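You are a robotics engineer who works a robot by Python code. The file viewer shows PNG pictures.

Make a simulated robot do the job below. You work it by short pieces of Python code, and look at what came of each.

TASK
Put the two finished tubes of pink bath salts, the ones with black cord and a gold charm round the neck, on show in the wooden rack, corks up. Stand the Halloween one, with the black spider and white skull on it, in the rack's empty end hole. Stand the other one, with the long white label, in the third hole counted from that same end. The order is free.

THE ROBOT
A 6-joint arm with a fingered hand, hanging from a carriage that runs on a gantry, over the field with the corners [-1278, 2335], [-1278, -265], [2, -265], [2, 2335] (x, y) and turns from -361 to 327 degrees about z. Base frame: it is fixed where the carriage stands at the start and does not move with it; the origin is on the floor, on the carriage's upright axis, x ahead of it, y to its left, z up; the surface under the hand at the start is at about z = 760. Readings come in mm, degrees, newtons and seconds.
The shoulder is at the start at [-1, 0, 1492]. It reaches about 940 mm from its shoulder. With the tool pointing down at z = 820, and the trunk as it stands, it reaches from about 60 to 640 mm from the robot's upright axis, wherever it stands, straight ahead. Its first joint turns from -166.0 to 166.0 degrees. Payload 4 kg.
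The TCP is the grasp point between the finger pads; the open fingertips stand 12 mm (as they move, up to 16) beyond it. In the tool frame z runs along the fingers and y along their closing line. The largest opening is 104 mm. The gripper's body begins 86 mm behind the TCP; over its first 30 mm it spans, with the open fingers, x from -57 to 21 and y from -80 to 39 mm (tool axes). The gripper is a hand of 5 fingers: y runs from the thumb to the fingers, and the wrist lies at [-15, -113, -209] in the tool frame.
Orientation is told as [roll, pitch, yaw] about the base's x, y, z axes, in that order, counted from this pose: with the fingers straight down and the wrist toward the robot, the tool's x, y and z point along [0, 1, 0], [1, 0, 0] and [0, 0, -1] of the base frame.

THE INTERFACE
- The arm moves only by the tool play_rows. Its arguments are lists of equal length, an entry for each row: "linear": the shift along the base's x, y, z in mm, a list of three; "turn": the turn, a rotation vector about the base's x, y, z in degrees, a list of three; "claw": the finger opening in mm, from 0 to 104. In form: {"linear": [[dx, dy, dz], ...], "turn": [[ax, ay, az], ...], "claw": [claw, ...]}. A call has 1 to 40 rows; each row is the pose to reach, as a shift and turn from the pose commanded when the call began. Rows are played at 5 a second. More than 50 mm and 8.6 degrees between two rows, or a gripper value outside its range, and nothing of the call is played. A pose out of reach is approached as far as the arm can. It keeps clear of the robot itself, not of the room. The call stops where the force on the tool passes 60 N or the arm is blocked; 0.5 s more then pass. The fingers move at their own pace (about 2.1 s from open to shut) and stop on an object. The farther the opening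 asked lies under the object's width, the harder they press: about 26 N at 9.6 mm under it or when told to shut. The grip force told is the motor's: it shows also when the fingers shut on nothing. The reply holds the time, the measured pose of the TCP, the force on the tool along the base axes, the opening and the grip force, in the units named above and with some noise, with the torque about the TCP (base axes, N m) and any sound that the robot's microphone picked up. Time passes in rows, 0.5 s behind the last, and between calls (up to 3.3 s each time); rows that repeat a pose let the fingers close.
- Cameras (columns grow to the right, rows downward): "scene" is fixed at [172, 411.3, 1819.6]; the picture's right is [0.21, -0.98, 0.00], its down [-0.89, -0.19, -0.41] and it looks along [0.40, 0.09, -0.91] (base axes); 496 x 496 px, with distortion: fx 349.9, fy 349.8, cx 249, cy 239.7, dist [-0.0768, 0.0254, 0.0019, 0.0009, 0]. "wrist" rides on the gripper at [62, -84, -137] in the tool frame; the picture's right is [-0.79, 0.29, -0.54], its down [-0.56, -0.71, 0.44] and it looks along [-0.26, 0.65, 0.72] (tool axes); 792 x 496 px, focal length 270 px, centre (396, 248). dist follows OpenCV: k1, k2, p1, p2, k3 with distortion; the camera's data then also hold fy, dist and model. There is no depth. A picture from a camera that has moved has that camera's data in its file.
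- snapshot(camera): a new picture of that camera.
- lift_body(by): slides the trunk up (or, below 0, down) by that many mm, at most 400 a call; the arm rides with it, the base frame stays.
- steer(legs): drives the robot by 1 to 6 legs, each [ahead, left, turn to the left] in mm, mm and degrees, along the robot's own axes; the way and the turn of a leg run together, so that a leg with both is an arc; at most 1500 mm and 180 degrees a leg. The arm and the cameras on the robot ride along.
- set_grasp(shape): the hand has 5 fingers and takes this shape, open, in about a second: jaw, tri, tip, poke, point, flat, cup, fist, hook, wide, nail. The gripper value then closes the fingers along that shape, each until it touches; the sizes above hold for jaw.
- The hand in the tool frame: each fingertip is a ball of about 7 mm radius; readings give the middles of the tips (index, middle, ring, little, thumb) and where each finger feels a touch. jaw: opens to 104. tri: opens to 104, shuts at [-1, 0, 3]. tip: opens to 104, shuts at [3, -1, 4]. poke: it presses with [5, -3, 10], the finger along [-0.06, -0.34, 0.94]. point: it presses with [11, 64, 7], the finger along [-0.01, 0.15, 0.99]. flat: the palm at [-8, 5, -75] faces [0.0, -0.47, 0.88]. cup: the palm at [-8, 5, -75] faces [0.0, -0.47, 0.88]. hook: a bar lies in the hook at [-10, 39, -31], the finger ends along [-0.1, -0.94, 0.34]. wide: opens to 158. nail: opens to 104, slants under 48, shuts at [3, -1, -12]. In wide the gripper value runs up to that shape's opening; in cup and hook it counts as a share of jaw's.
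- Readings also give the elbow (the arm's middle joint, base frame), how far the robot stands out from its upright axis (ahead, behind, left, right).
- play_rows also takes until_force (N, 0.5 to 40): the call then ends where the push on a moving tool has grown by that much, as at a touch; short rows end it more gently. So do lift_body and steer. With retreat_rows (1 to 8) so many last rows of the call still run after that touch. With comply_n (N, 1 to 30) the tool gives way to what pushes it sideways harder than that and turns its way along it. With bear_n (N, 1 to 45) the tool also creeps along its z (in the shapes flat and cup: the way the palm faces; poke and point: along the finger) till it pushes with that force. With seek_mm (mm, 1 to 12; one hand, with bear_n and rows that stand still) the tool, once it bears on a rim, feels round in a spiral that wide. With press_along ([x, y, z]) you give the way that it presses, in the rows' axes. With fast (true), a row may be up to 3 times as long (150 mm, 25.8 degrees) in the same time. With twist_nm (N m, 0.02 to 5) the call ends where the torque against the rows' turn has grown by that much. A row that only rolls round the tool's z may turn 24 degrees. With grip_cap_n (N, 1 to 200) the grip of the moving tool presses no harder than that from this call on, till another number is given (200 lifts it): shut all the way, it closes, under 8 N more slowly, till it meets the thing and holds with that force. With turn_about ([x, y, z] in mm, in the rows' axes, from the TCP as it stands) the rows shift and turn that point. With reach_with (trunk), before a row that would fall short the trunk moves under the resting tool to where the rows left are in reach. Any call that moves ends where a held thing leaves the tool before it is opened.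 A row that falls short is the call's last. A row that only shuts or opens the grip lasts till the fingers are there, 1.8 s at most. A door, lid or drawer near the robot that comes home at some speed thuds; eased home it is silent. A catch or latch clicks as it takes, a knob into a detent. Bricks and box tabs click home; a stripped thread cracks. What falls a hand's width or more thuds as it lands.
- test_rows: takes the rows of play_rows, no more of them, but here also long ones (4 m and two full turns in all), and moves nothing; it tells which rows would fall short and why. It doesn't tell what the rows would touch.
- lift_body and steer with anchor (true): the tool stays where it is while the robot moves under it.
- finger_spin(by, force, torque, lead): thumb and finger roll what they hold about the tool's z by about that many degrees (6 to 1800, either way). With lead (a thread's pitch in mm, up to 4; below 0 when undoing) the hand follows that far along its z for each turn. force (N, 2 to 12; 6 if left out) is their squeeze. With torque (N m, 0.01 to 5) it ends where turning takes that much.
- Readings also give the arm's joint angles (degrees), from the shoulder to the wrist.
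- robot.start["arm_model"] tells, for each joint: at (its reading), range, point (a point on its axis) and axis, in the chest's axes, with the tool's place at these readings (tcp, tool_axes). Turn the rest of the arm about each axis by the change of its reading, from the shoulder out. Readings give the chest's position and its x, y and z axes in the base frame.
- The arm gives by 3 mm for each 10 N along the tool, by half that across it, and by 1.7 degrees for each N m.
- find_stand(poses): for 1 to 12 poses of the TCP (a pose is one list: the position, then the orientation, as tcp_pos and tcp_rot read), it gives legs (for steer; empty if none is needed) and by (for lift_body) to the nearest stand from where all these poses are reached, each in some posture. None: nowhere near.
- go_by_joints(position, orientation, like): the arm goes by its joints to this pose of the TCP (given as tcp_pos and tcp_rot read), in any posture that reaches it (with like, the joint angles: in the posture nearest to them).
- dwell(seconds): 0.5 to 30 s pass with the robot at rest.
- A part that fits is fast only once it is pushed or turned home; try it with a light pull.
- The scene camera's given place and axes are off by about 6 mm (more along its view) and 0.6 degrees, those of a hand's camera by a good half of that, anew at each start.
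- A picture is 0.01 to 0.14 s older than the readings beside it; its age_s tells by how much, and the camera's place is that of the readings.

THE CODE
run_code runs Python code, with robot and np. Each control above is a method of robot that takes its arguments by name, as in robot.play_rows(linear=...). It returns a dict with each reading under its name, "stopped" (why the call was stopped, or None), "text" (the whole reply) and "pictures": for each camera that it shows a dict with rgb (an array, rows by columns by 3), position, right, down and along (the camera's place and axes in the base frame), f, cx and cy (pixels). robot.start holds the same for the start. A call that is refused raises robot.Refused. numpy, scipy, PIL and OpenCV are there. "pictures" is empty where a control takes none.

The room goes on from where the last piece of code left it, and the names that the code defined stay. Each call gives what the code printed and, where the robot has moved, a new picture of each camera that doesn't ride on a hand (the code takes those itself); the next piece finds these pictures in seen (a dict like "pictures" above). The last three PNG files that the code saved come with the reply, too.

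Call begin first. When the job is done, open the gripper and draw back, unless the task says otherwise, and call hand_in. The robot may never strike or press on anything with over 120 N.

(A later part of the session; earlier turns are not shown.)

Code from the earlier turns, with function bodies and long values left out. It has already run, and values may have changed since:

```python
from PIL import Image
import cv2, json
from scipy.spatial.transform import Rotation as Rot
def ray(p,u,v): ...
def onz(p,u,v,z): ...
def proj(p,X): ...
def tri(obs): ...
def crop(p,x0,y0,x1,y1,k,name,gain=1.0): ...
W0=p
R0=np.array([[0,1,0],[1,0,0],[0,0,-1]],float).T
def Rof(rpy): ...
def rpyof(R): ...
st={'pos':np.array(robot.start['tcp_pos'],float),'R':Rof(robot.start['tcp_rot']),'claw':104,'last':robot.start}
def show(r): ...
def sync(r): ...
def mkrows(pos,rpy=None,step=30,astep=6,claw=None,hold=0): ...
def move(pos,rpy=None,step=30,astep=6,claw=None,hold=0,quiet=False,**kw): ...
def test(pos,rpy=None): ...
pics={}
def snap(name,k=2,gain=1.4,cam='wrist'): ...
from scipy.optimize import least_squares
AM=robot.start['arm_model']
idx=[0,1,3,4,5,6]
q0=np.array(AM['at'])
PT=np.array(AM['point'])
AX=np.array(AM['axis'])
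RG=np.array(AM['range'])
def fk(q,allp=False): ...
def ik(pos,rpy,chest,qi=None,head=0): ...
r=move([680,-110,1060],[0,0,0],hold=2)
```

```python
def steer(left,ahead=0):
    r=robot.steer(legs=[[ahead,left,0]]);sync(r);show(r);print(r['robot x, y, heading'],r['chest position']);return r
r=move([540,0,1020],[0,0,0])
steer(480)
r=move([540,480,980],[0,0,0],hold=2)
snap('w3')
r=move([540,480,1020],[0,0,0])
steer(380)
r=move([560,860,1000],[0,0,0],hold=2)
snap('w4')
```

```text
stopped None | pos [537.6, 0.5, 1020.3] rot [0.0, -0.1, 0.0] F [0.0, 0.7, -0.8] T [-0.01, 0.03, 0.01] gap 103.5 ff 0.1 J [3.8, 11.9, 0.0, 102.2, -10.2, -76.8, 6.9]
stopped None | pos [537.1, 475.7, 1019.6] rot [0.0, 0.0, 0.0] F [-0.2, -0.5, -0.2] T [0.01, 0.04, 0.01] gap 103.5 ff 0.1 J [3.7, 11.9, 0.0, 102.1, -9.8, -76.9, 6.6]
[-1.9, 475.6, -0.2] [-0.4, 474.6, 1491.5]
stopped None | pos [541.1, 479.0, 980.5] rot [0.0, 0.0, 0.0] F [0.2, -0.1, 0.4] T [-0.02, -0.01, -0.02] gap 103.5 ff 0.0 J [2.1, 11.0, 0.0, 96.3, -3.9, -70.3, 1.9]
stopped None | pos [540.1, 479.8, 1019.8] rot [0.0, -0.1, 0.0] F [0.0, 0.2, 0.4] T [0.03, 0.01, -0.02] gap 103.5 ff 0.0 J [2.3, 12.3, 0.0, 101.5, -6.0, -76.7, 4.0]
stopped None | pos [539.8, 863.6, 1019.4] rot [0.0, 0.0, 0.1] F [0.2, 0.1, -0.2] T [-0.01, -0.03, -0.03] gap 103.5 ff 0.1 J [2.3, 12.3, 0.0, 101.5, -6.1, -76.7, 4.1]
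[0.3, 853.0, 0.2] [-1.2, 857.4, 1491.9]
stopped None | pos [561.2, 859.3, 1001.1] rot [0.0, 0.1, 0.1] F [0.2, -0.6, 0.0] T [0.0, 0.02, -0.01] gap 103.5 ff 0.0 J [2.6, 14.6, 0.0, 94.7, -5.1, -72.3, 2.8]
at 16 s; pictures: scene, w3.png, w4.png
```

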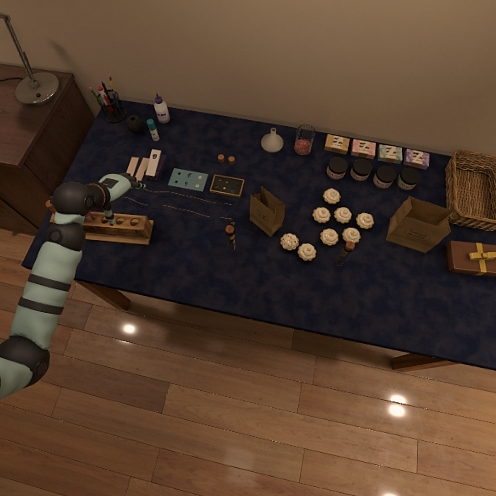

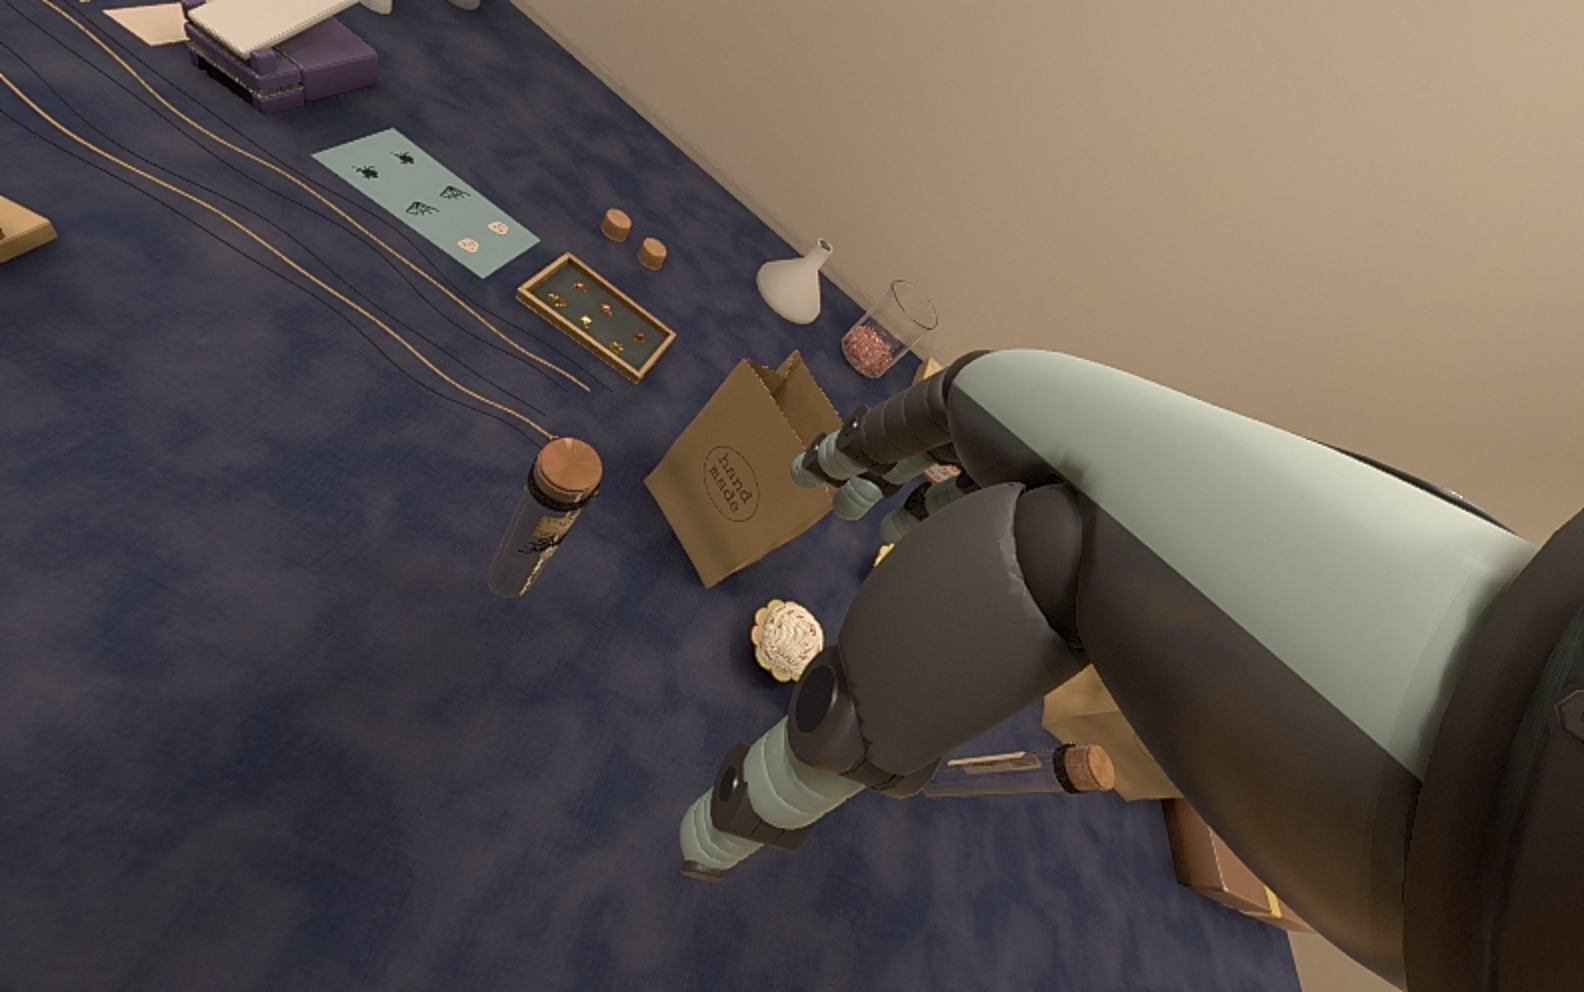

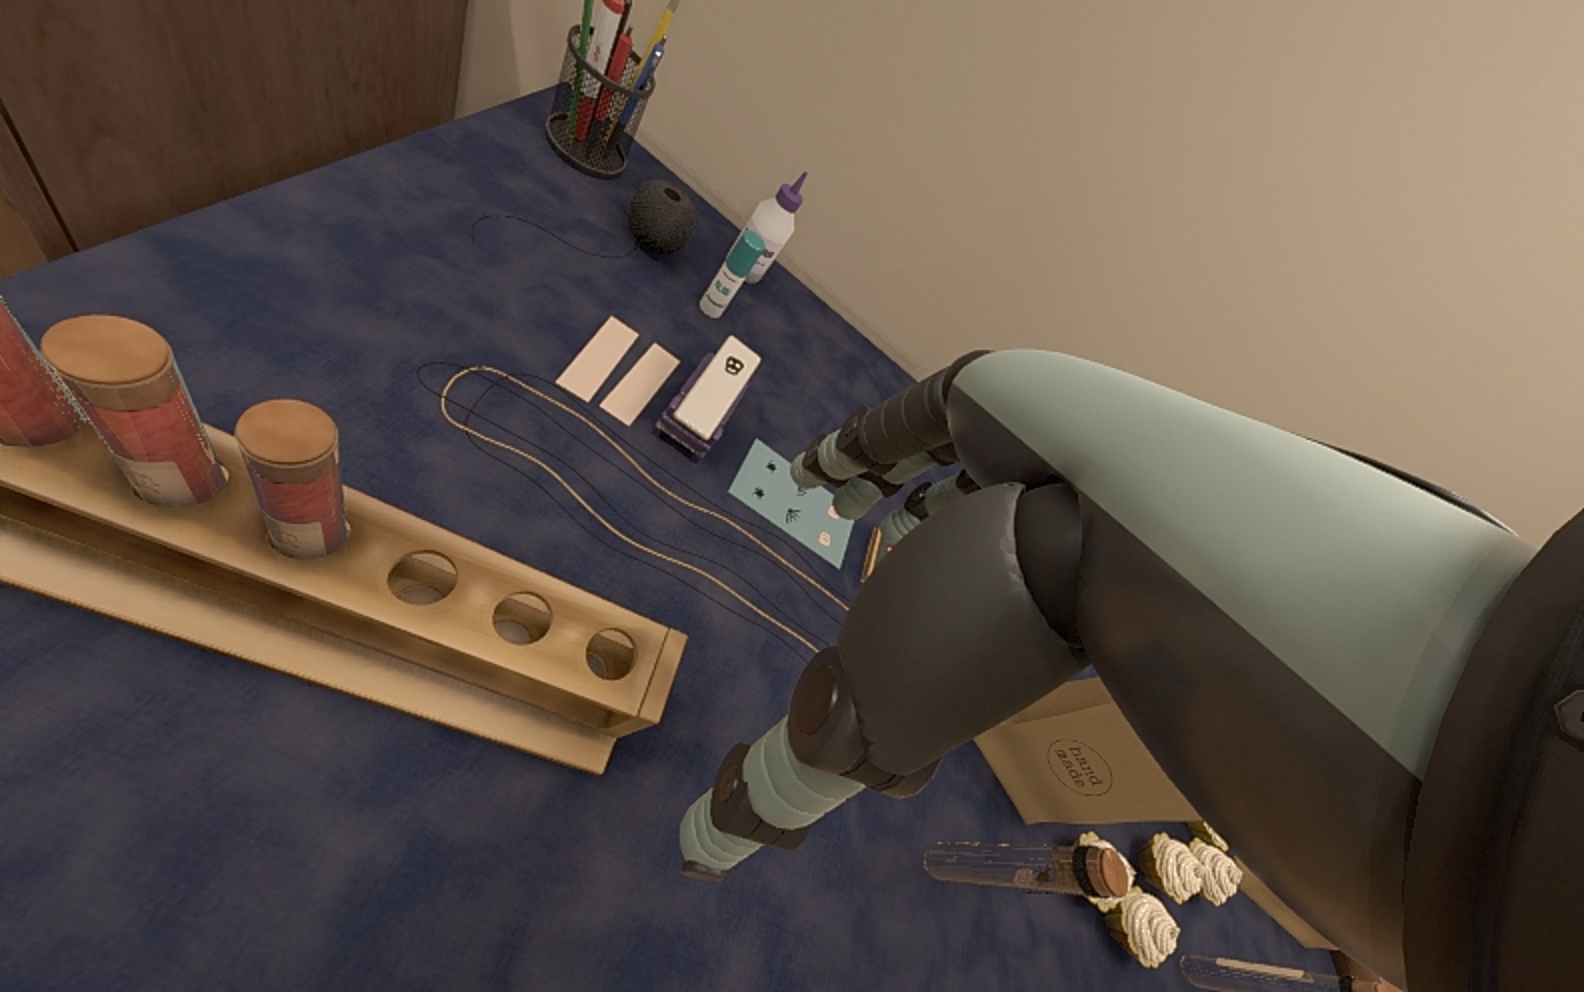

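```python
r=move([640,850,960],[0,0,0],hold=3)
snap('r1')
r=move([600,800,930],[0,0,0],hold=3)
snap('r2')
r=move([560,870,950],[0,0,0],hold=3)
snap('r3')
```

```text
stopped None | pos [639.3, 849.2, 961.5] rot [0.0, 0.0, 0.1] F [0.2, 0.3, 0.5] T [0.0, -0.04, 0.02] gap 103.5 ff 0.1 J [3.1, 26.6, 0.0, 69.6, -3.7, -59.3, 0.7]
stopped None | pos [599.7, 801.0, 930.0] rot [0.0, 0.0, 0.1] F [0.1, -0.8, 0.5] T [-0.02, 0.01, 0.03] gap 103.5 ff 0.1 J [10.3, 20.9, 0.0, 73.0, -11.3, -56.8, 1.3]
stopped None | pos [561.8, 870.9, 949.5] rot [0.0, 0.0, 0.1] F [-0.4, -0.2, 0.0] T [0.01, 0.0, 0.01] gap 103.5 ff 0.1 J [0.2, 13.3, 0.0, 87.5, -0.3, -63.8, 0.1]
at 19 s; pictures: scene, r1.png, r2.png, r3.png
```

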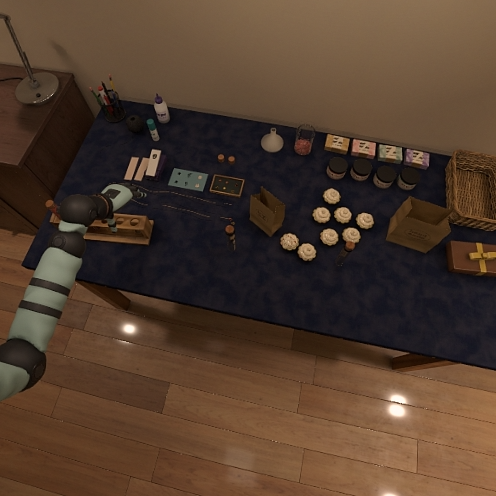

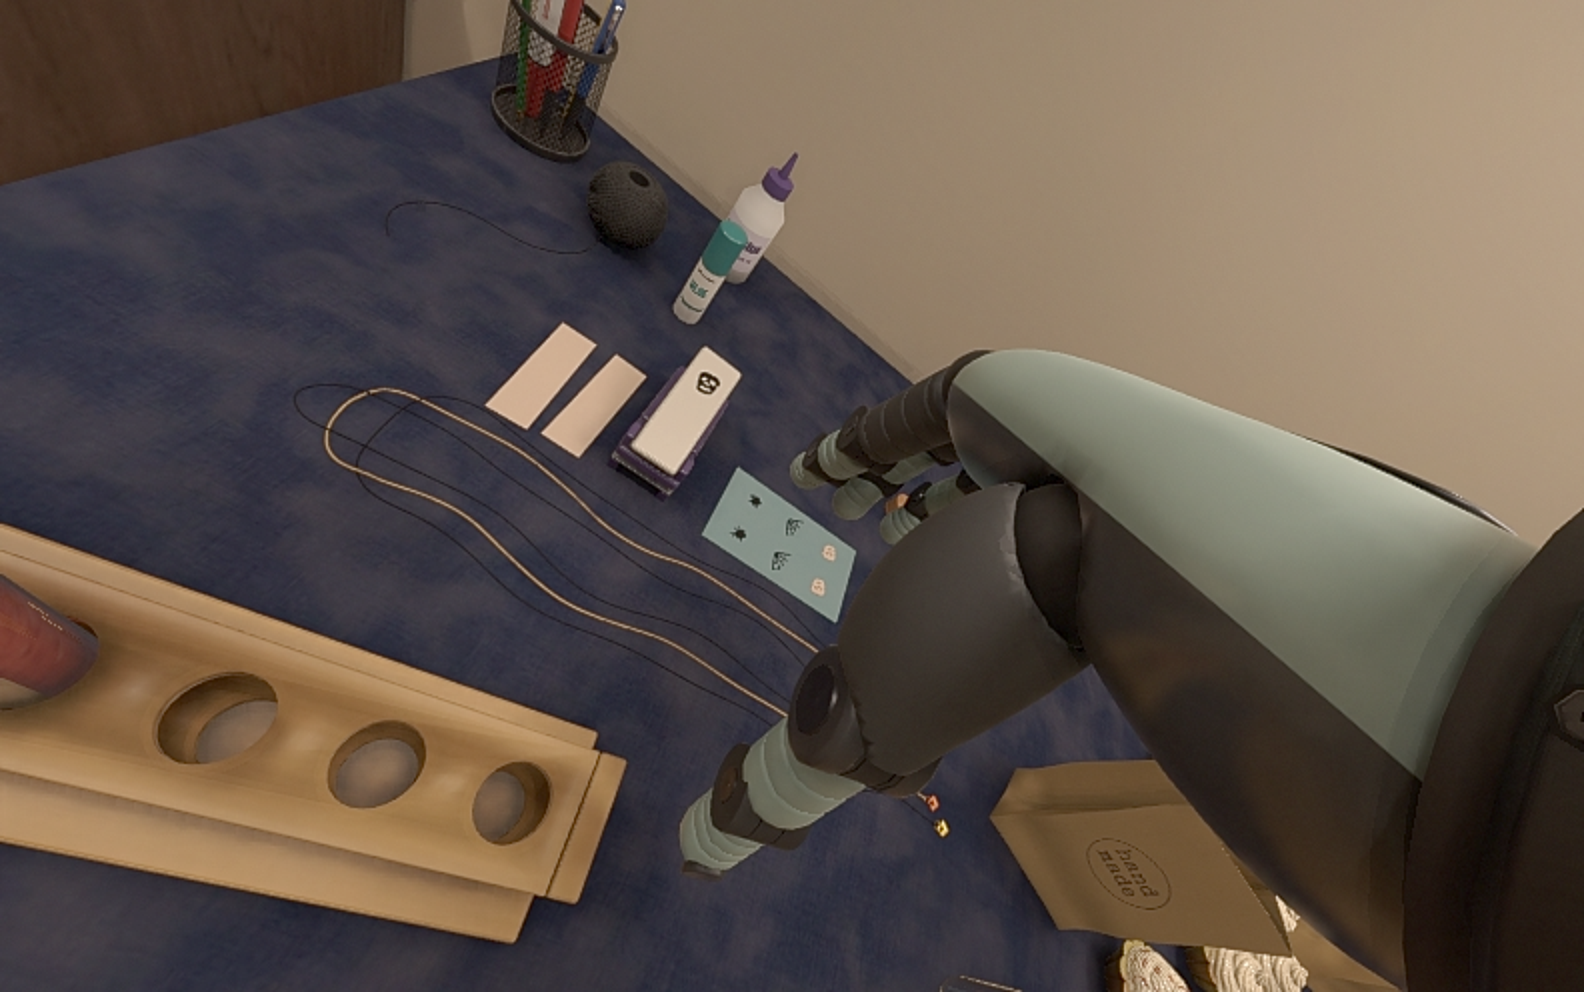

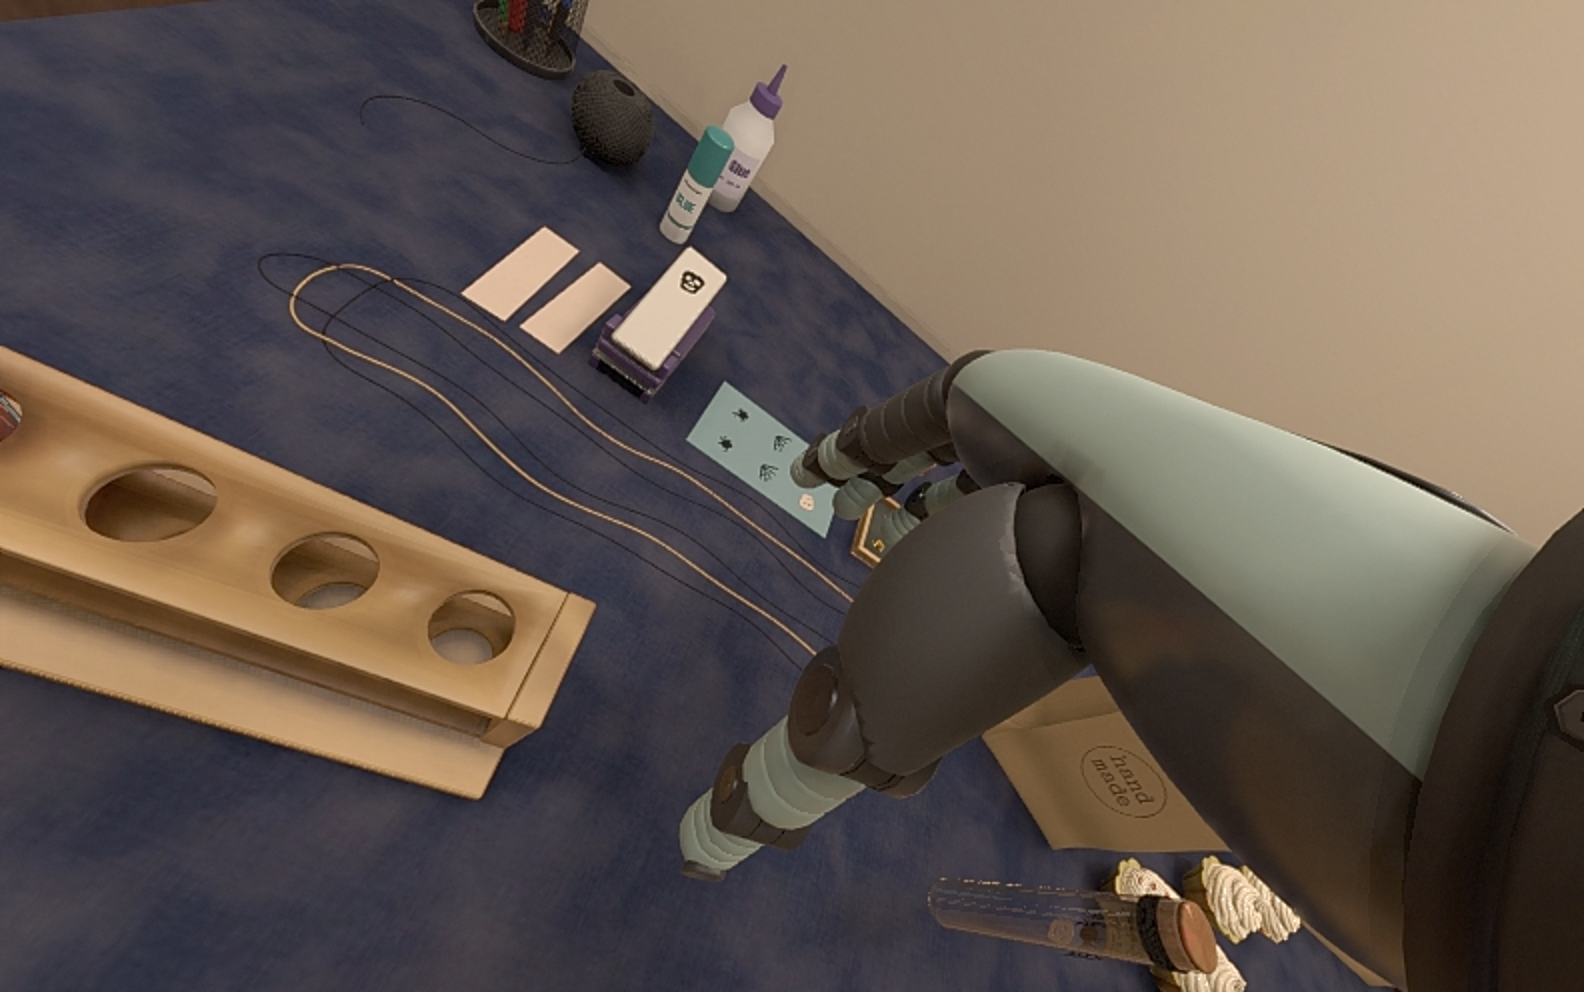

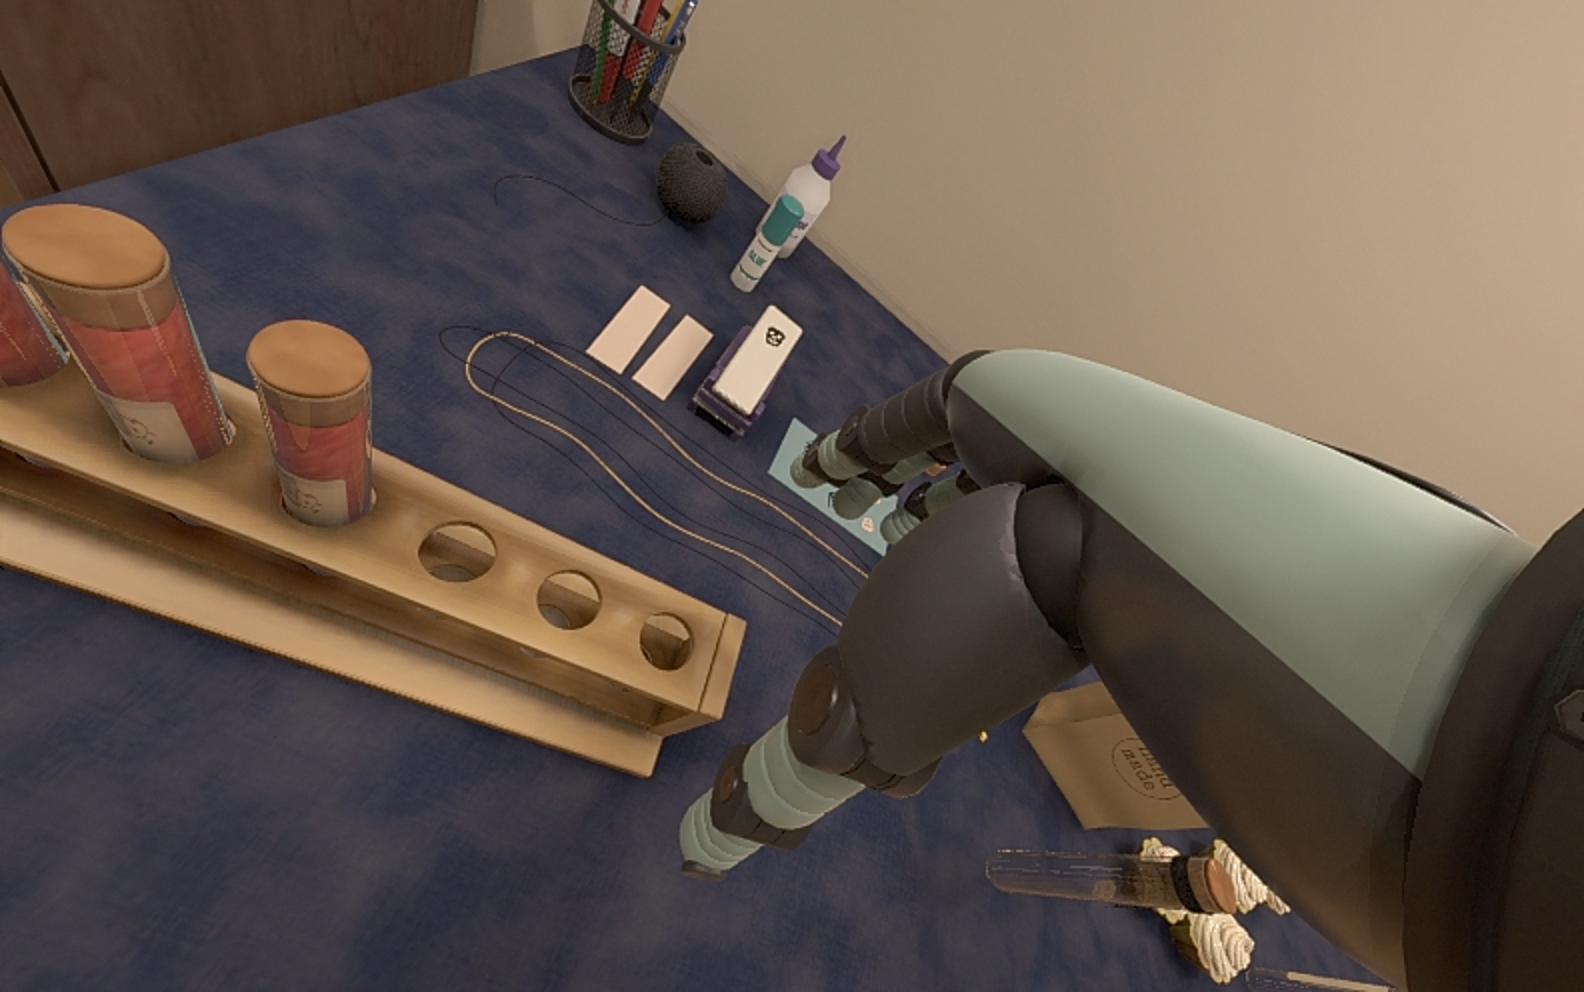

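```python
ch=st['last']['chest position']
for pose in [([600,880,990],[0,0,35]),([590,780,990],[0,0,-35]),([600,830,990],[0,-20,0]),([560,830,990],[15,10,0])]:
    print(pose,ik(*pose,ch))
r=move([590,860,990],[0,0,0])
print(test([590,880,990],[0,0,35]))
r=move([590,880,990],[0,0,35],hold=3);snap('r4')
r=move([590,800,990],[0,0,-30],hold=3);snap('r5')
r=move([600,830,990],[0,-20,0],hold=3);snap('r6')
```

```text
([600, 880, 990], [0, 0, 35]) (array([ 13.5,  31.3,   0. ,  68.1, -59.7, -58.5,  13.5]), 0.0)
([590, 780, 990], [0, 0, -35]) (array([ -4.8,  25.3,   0. ,  78.2,  55.6, -62.2, -18.7]), 0.0)
([600, 830, 990], [0, -20, 0]) (array([  7.2,   9.6,   0. ,  90.6,  -8.2, -43.2,   1.7]), 0.0)
([560, 830, 990], [15, 10, 0]) (array([ 19.5,  27.9,   0. ,  75.5, -66.3, -67.7,  55.5]), 0.0)
stopped None | pos [593.2, 861.1, 990.5] rot [0.0, 0.0, 0.1] F [0.4, 0.4, -0.7] T [-0.01, 0.0, -0.03] gap 103.5 ff 0.1 J [1.9, 18.9, 0.0, 86.8, -3.1, -68.7, 1.4]
every row is in reach
fingertips at the last pose, as now bent (base frame): [[632.0, 921.0, 987.0], [645.0, 905.0, 986.0], [657.0, 888.0, 990.0], [667.0, 866.0, 1008.0], [542.0, 845.0, 988.0]]
stopped None | pos [591.4, 879.6, 989.8] rot [0.2, -0.2, 35.0] F [0.5, -0.4, -0.1] T [0.02, 0.02, 0.02] gap 103.5 ff 0.1 J [14.0, 29.9, 0.0, 70.4, -61.5, -58.8, 15.3]
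stopped None | pos [590.6, 799.3, 989.9] rot [-0.1, -0.2, -30.1] F [0.8, 0.8, -1.0] T [0.0, 0.02, 0.01] gap 103.5 ff 0.0 J [-5.6, 23.9, 0.0, 80.2, 51.6, -63.1, -18.6]
stopped None | pos [599.6, 829.4, 989.2] rot [0.1, -20.2, 0.1] F [0.2, -0.5, 0.3] T [0.03, -0.03, 0.0] gap 103.5 ff 0.1 J [7.4, 9.6, 0.0, 90.6, -8.5, -42.9, 1.9]
at 27 s; pictures: scene, r4.png, r5.png, r6.png
```

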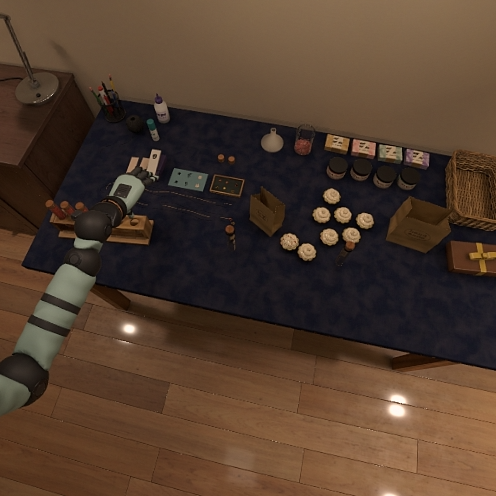

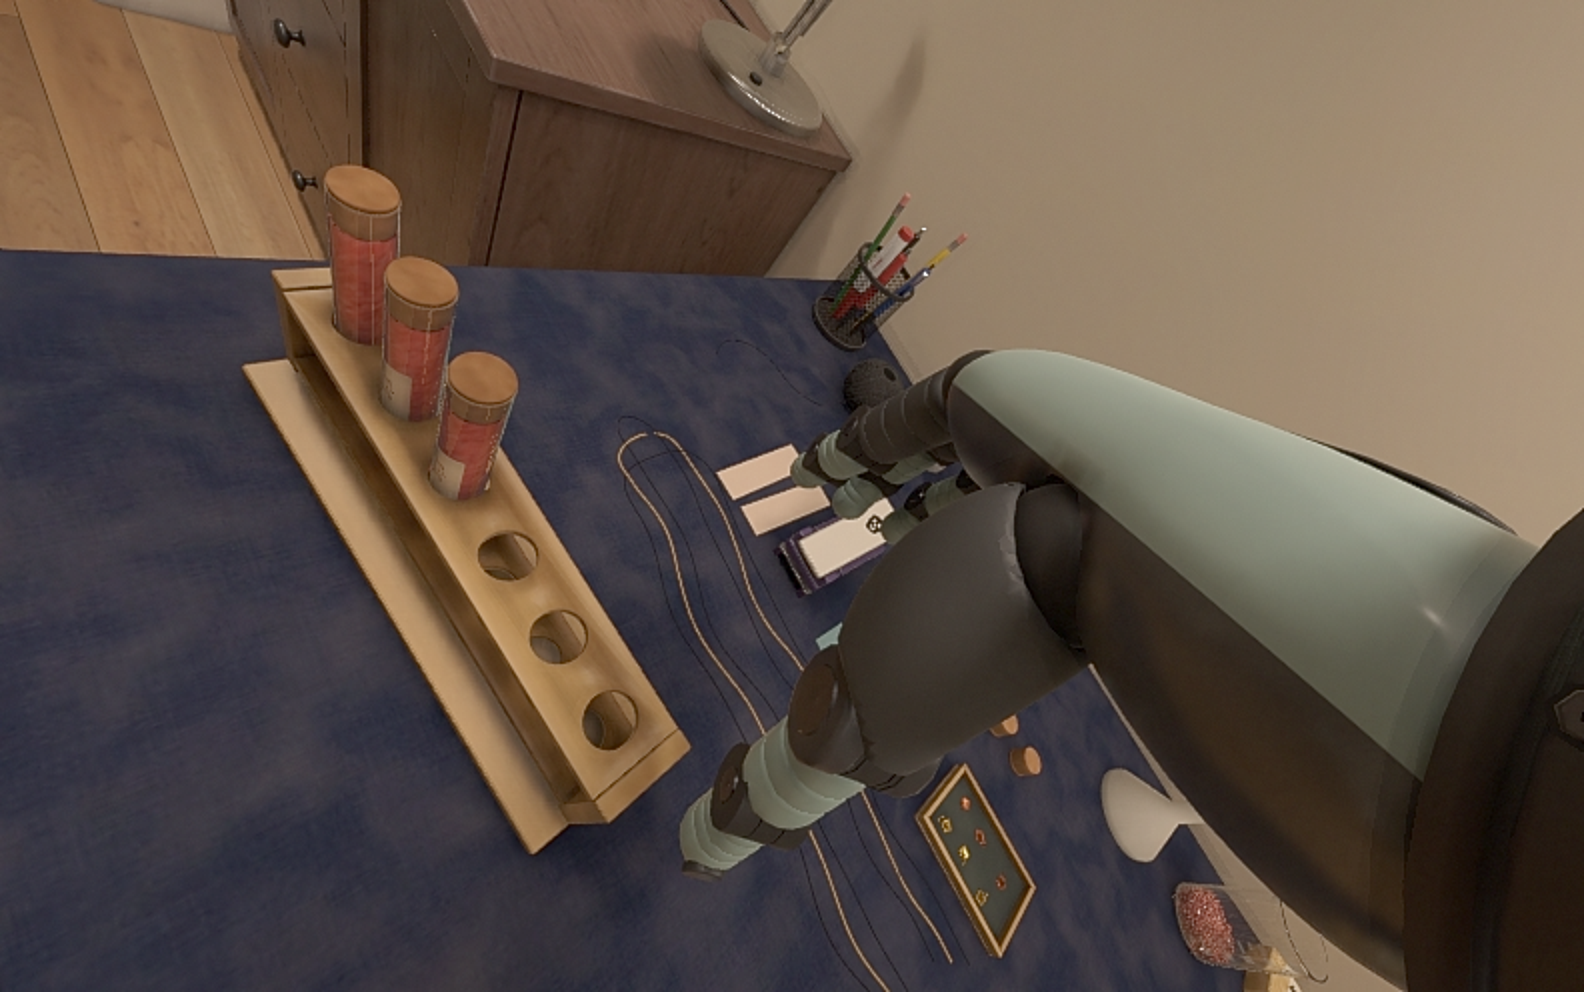

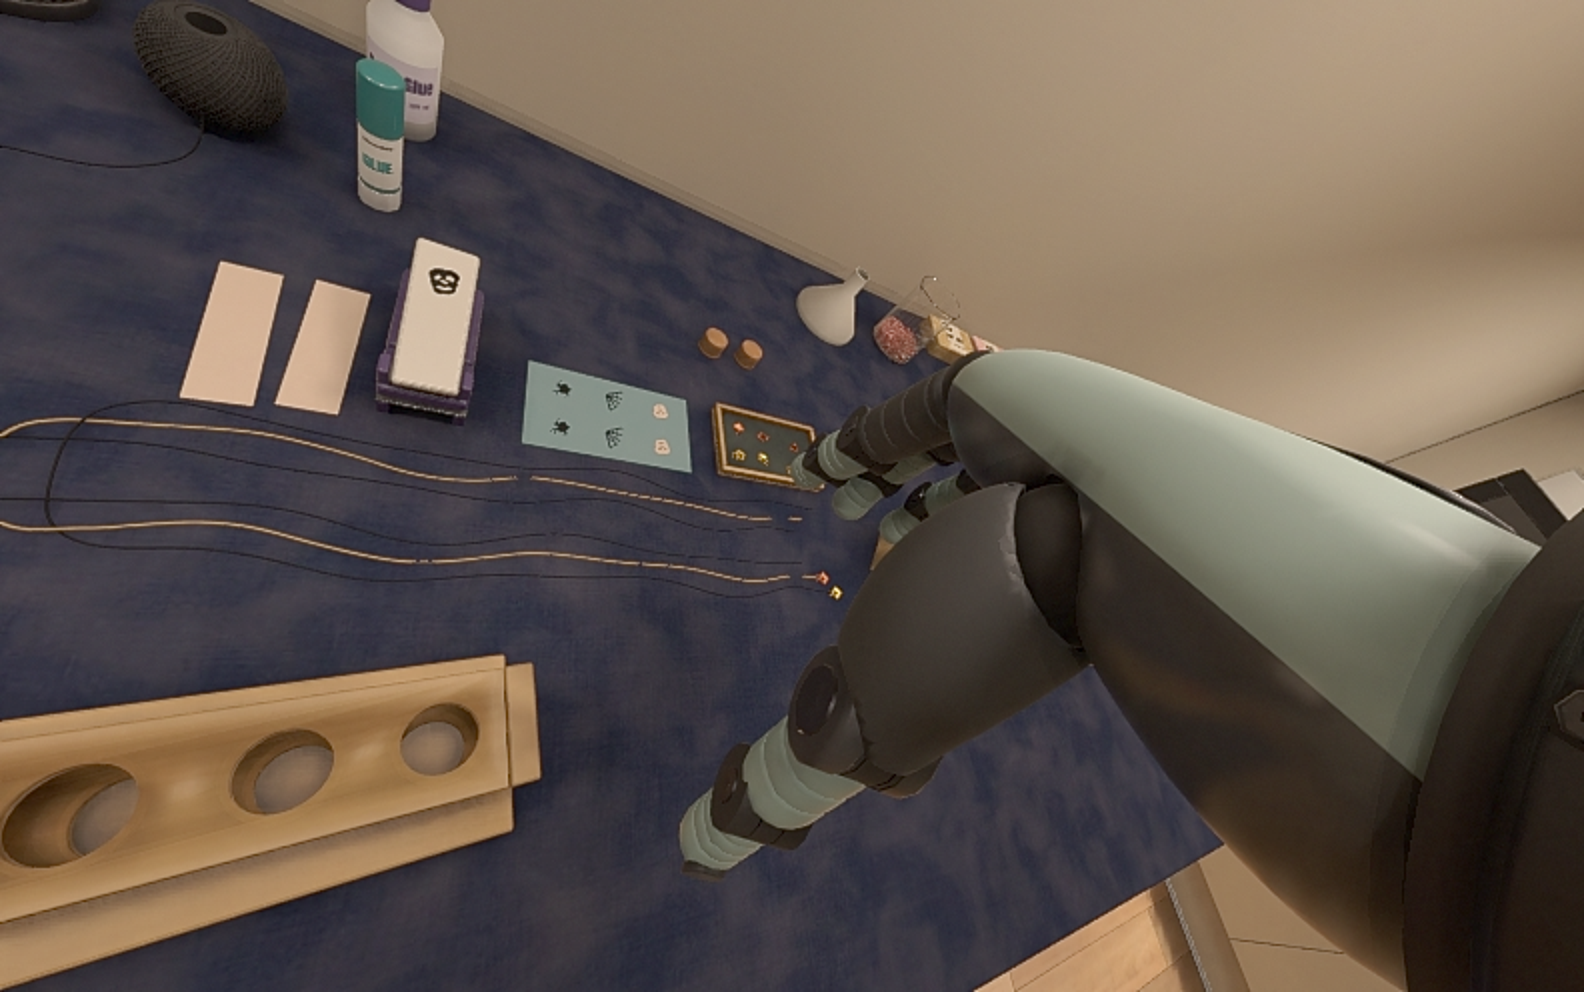

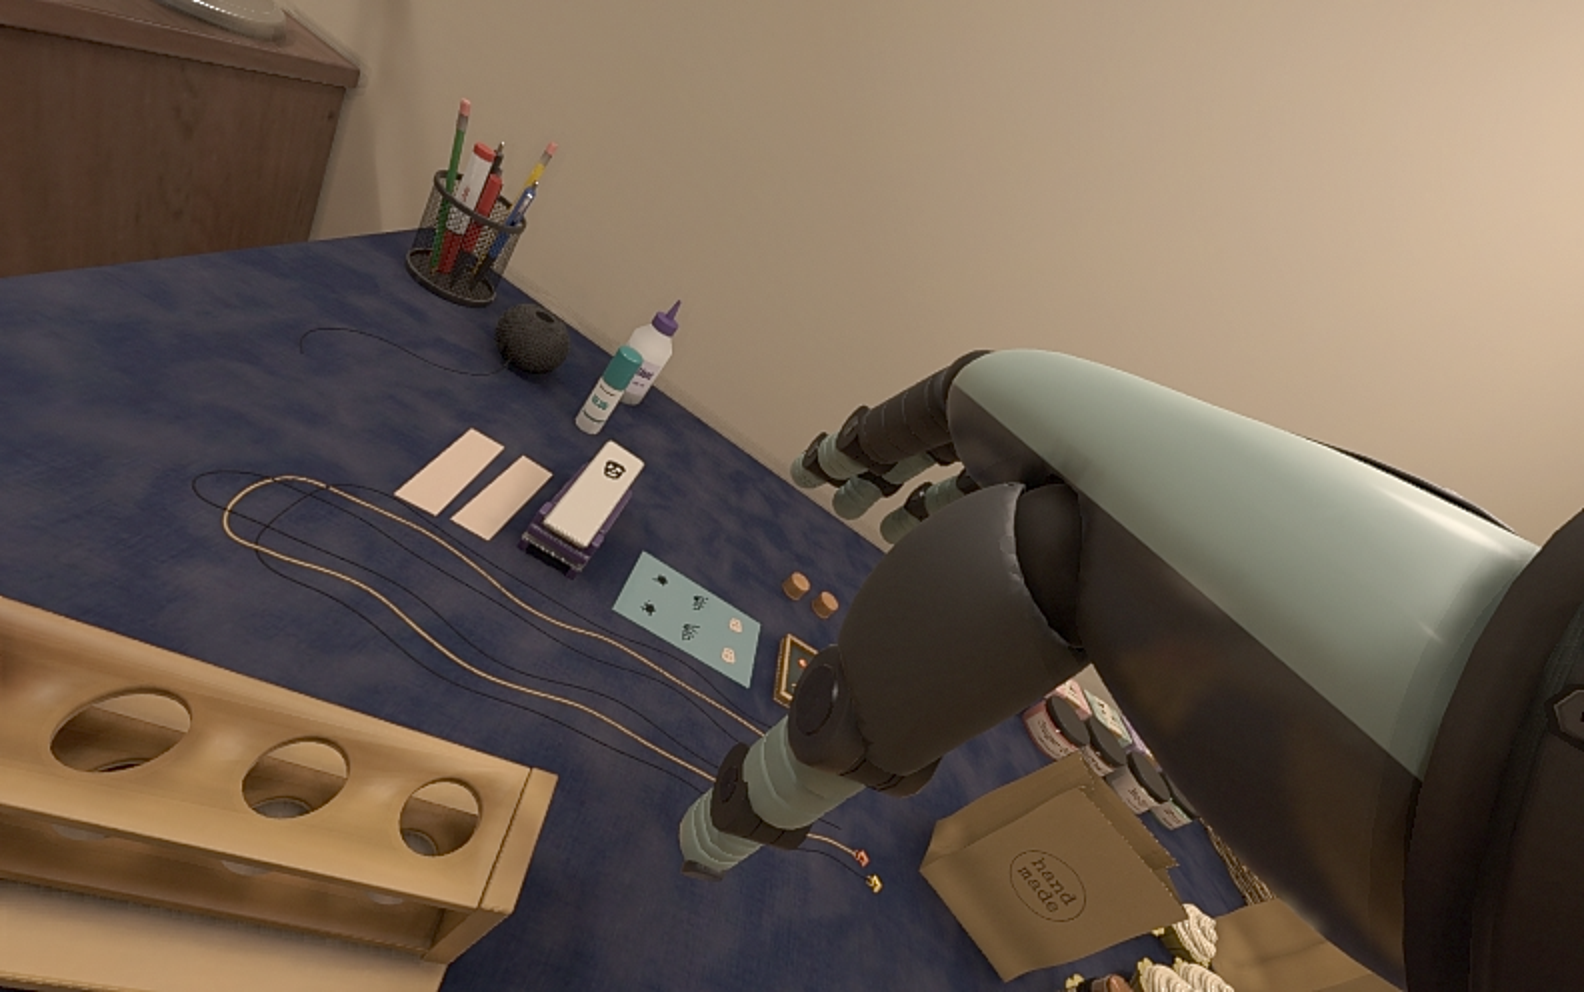

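```python
pics['w0']=W0
O={
'w4':dict(L1a=(612,316),L1b=(638,335),L1c=(589,401),L1d=(556,382),Ef=(687,635),En=(657,723),Sa=(757,439),Sc=(838,567),Sd=(728,490),H3=(422,577),H2=(522,617),H1=(611,653)),
'r1':dict(L1a=(563,322),L1b=(597,345),L1c=(526,428),L1d=(485,405),Ef=(627,760),En=(577,904),Sa=(738,467),Sb=(856,551),Sc=(836,621),Sd=(702,534),H2=(376,764),H1=(511,802),G=(941,828)),
'r2':dict(L1a=(545,227),L1b=(579,251),L1c=(503,320),L1d=(463,293),Ef=(596,604),En=(541,727),Sa=(725,381),Sc=(826,537),Sd=(686,438),H2=(325,570),H1=(471,627)),
'r3':dict(L1a=(641,285),L1b=(670,305),L1c=(620,374),L1d=(586,353),Ef=(746,621),En=(721,718),Sa=(795,418),Sd=(768,471),H3=(457,551),H2=(569,600),H1=(666,641),G=(983,736)),
'r4':dict(L1a=(794,444),L1c=(733,500),L1d=(717,471),Ef=(690,747),En=(608,822),H3=(508,555),H2=(558,636),H1=(610,719),C2=(1026,760)),
'r5':dict(L1a=(221,261),L1b=(284,275),L1c=(253,405),L1d=(179,397),Ef=(533,663),En=(541,778),Sa=(528,361),Sb=(687,400),Sc=(692,472),Sd=(522,442),H1=(439,739),C1=(713,342),C2=(748,354),G=(836,593)),
'r6':dict(L1a=(472,428),L1b=(504,447),L1c=(436,515),L1d=(394,495),Ef=(558,775),En=(512,911),Sa=(643,551),Sb=(760,623),Sc=(751,687),Sd=(612,608),H1=(440,817),C1=(796,585),C2=(825,604),G=(874,883)),
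'w3':dict(Sa=(393,128),Sb=(540,240),Sc=(484,277),Sd=(311,155),C1=(616,224),C2=(652,253)),
'w0':dict(G=(321,164)),'w1':dict(G=(175,181))}
def px(uv,k=2): return (uv[0]/k-.5,uv[1]/k-.5)
def corr(p,m,dv=None):
    C=np.array([p['right'],p['down'],p['along']]).T
    q=dict(p);q['position']=np.array(p['position'])+C@m[:3]+(0 if dv is None else dv[:3])
    C2=C@Rot.from_rotvec(m[3:6],degrees=True).as_matrix()
    if dv is not None: C2=Rot.from_rotvec(dv[3:6],degrees=True).as_matrix()@C2
    q['right'],q['down'],q['along']=C2.T
    return q
names=sorted({k for v in O.values() for k in v});views=list(O)
X0=np.array([tri([(pics[v],*px(O[v][n])) for v in views if n in O[v]])[0] for n in names])
for n,x in zip(names,X0): print(n,x, tri([(pics[v],*px(O[v][n])) for v in views if n in O[v]])[1])
def res(x):
    m=x[:6];dv=x[6:6+6*len(views)].reshape(-1,6);X=x[6+6*len(views):].reshape(-1,3);r=[]
    for i,v in enumerate(views):
        q=corr(pics[v],m,dv[i])
        for n,uv in O[v].items(): r+=list((proj(q,X[names.index(n)])-px(uv))/.5)
    r+=list(m[:3]/2.5)+list(m[3:]/.35)+list((dv[:,:3]/.4).ravel())+list((dv[:,3:]/.05).ravel())
    return np.array(r)
sol=least_squares(res,np.r_[np.zeros(6+6*len(views)),X0.ravel()])
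M=sol.x[:6];XX=sol.x[6+6*len(views):].reshape(-1,3)
np.set_printoptions(precision=2)
print('M',M,'rms',np.sqrt(np.mean(sol.fun**2)))
print(np.sqrt(np.diag(np.linalg.inv(sol.jac.T@sol.jac)))[:6])
print(sol.x[6:6+6*len(views)].reshape(-1,6))
for n,x in zip(names,XX): print(n,x)
```

```text
C1 [925.9 686.7 767.5] [1.3, 2.8, 1.6]
C2 [923.7 645.5 768.7] [3.8, 1.9, 3.1, 1.6]
Ef [607.3 842.9 839.3] [1.0, 0.1, 0.7, 1.3, 2.0, 1.5, 2.0]
En [557.  836.9 841.2] [0.9, 0.6, 1.3, 1.2, 1.9, 1.8, 1.8]
G [675.2 583.1 763.3] [0.9, 3.4, 1.4, 4.1, 3.4, 3.2]
H1 [577.3 876.5 837.4] [1.3, 0.6, 0.5, 1.5, 2.4, 2.3, 2.3]
H2 [571.1 924.2 840.2] [1.4, 1.1, 0.6, 0.9, 2.0]
H3 [569.6 974.9 826.8] [0.8, 0.6, 0.7]
L1a [ 877.8 1021.5  753.8] [0.6, 0.7, 1.3, 0.7, 3.7, 1.6, 3.3]
L1b [877.7 992.8 755.1] [0.6, 0.8, 1.3, 1.5, 1.4, 3.1]
L1c [775.1 985.4 755.7] [1.6, 1.0, 1.7, 1.4, 3.4, 1.9, 2.8]
L1d [ 773.6 1014.2  755. ] [0.8, 0.7, 2.3, 1.8, 1.7, 2.0, 3.4]
Sa [851.  845.8 762.3] [0.8, 0.5, 1.4, 1.9, 2.0, 3.9, 1.3]
Sb [851.4 716.3 760.9] [1.2, 1.5, 3.0, 0.9]
Sc [776.8 716.  762. ] [1.6, 0.4, 2.0, 0.3, 2.5, 1.5]
Sd [776.7 846.5 762.5] [0.7, 0.7, 1.2, 1.1, 1.1, 3.6, 0.9]
M [-1.33 -0.19  5.23  0.16  0.11 -0.33] rms 0.6061423794364992
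[0.98 1.02 1.12 0.14 0.12 0.06]
[[-0.5  -0.33  0.08 -0.03  0.03  0.  ]
 [-0.21 -0.15 -0.24 -0.02  0.03 -0.  ]
 [-0.13  0.38 -0.38  0.01  0.04 -0.02]
 [ 0.18  0.27 -0.13  0.04 -0.01  0.02]
 [ 0.13  0.03 -0.04  0.01  0.01  0.03]
 [ 0.18  0.1   0.07  0.01 -0.02  0.03]
 [ 0.24 -0.27  0.51 -0.02 -0.06 -0.05]
 [ 0.22 -0.05  0.21  0.01 -0.04 -0.02]
 [-0.09  0.05 -0.04  0.    0.01  0.01]
 [-0.03 -0.02 -0.03 -0.01  0.01  0.  ]]
C1 [927.66 686.54 767.22]
C2 [927.31 646.13 767.46]
Ef [609.58 842.93 839.73]
En [560.13 836.76 841.63]
G [679.3  581.72 760.2 ]
H1 [579.91 875.91 837.19]
H2 [573.77 923.53 837.99]
H3 [568.74 971.93 835.51]
L1a [ 874.88 1019.56  755.21]
L1b [876.11 991.11 755.59]
L1c [774.16 983.67 757.24]
L1d [ 772.8  1012.1   755.98]
Sa [853.91 845.46 759.42]
Sb [854.12 715.84 759.6 ]
Sc [780.13 715.4  760.08]
Sd [779.67 845.76 759.7 ]
at 27 s; pictures: none, as the robot has not moved
```

```python
from scipy.ndimage import map_coordinates, gaussian_filter
from PIL import ImageDraw
def projN(p,X):
    X=np.asarray(X,float)-p['position']
    z=X@p['along']
    return np.stack([p['cx']+p['f']*(X@p['right'])/z,p['cy']+p['f']*(X@p['down'])/z],-1)
def rect(p,xr,yr,z,k=4,off=0):
    xs=np.arange(xr[1],xr[0],-1/k);ys=np.arange(yr[1],yr[0],-1/k)
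    Y,X=np.meshgrid(ys,xs);uv=projN(p,np.stack([X,Y,np.full_like(X,z)],-1))+off
    im=cv2.remap(p['rgb'],uv[...,0].astype(np.float32),uv[...,1].astype(np.float32),cv2.INTER_CUBIC)
    return np.clip((im/255.)**(1/1.4)*255,0,255).astype(np.uint8)
rv=['w4','r1','r2','r3','r4','r5','r6']
# subpixel corner refinement of the label / sticker corners
O2={}
for v in O:
    g=cv2.cvtColor(pics[v]['rgb'],cv2.COLOR_RGB2GRAY).astype(np.float32);O2[v]={}
    for n,uv in O[v].items():
        if n[0] in 'LS':
            c=cv2.cornerSubPix(g,np.array([[px(uv)]],np.float32),(4,4),(-1,-1),(3,40,.01))[0,0]
            O2[v][n]=c;print(v,n,(c-px(uv)).round(1),end='; ')
    print()
ims=[]
for v in rv:
    im=Image.fromarray(rect(corr(pics[v],M),(535,625),(825,1010),839));d=ImageDraw.Draw(im)
    for n in ['H1','H2','H3']:
        x,y,_=XX[names.index(n)];u=(1010-y)*4;w=(625-x)*4
        d.ellipse([u-60,w-60,u+60,w+60],outline=(0,255,0))
    d.text((5,5),v);ims.append(np.array(im))
ims.append(ims[0]*0)
Image.fromarray(np.vstack([np.hstack(ims[i:i+2]) for i in range(0,8,2)])).save('rect.png')
```

```text
w4 L1a [-0.1 -0.1]; w4 L1b [0.6 0.1]; w4 L1c [-0.5  0.7]; w4 L1d [-0.3  0.1]; w4 Sa [-0.1 -0.4]; w4 Sc [0.7 1.3]; w4 Sd [-0.   0.7]; 
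r1 L1a [0.1 0.2]; r1 L1b [-0.2  0.1]; r1 L1c [0.2 0.8]; r1 L1d [-0.1  0.2]; r1 Sa [ 0.  -0.2]; r1 Sb [0.2 0.4]; r1 Sc [-0.   1.2]; r1 Sd [-0.2  0.2]; 
r2 L1a [-0.2 -0.3]; r2 L1b [0.2 0.2]; r2 L1c [0.6 0.7]; r2 L1d [-1.   0.3]; r2 Sa [0. 0.]; r2 Sc [-0.7  0.7]; r2 Sd [-0.1  0.8]; 
r3 L1a [0.5 0. ]; r3 L1b [0.3 0.4]; r3 L1c [0.1 0.1]; r3 L1d [-0.2 -0.6]; r3 Sa [-0.4 -0.3]; r3 Sd [-0.   0.6]; 
r4 L1a [-1.5  0.1]; r4 L1c [1.  0.3]; r4 L1d [-0.4  1. ]; 
r5 L1a [-0.1  0. ]; r5 L1b [-0.2  0.5]; r5 L1c [-0.3  0.7]; r5 L1d [0.2 0.2]; r5 Sa [ 0.4 -0.4]; r5 Sb [-0.5  0.2]; r5 Sc [-0.2  0.4]; r5 Sd [-0.1  0.4]; 
r6 L1a [-0.2  0.1]; r6 L1b [0.2 0.3]; r6 L1c [-0.1  0.4]; r6 L1d [-0.1 -0.5]; r6 Sa [ 0.3 -0.1]; r6 Sb [0.5 1.1]; r6 Sc [-1.2  0.8]; r6 Sd [0.  0.3]; 
w3 Sa [-0.1 -0.2]; w3 Sb [0.3 0.1]; w3 Sc [-0.6  1.1]; w3 Sd [0.1 0.2];
at 27 s; pictures: rect.png
```

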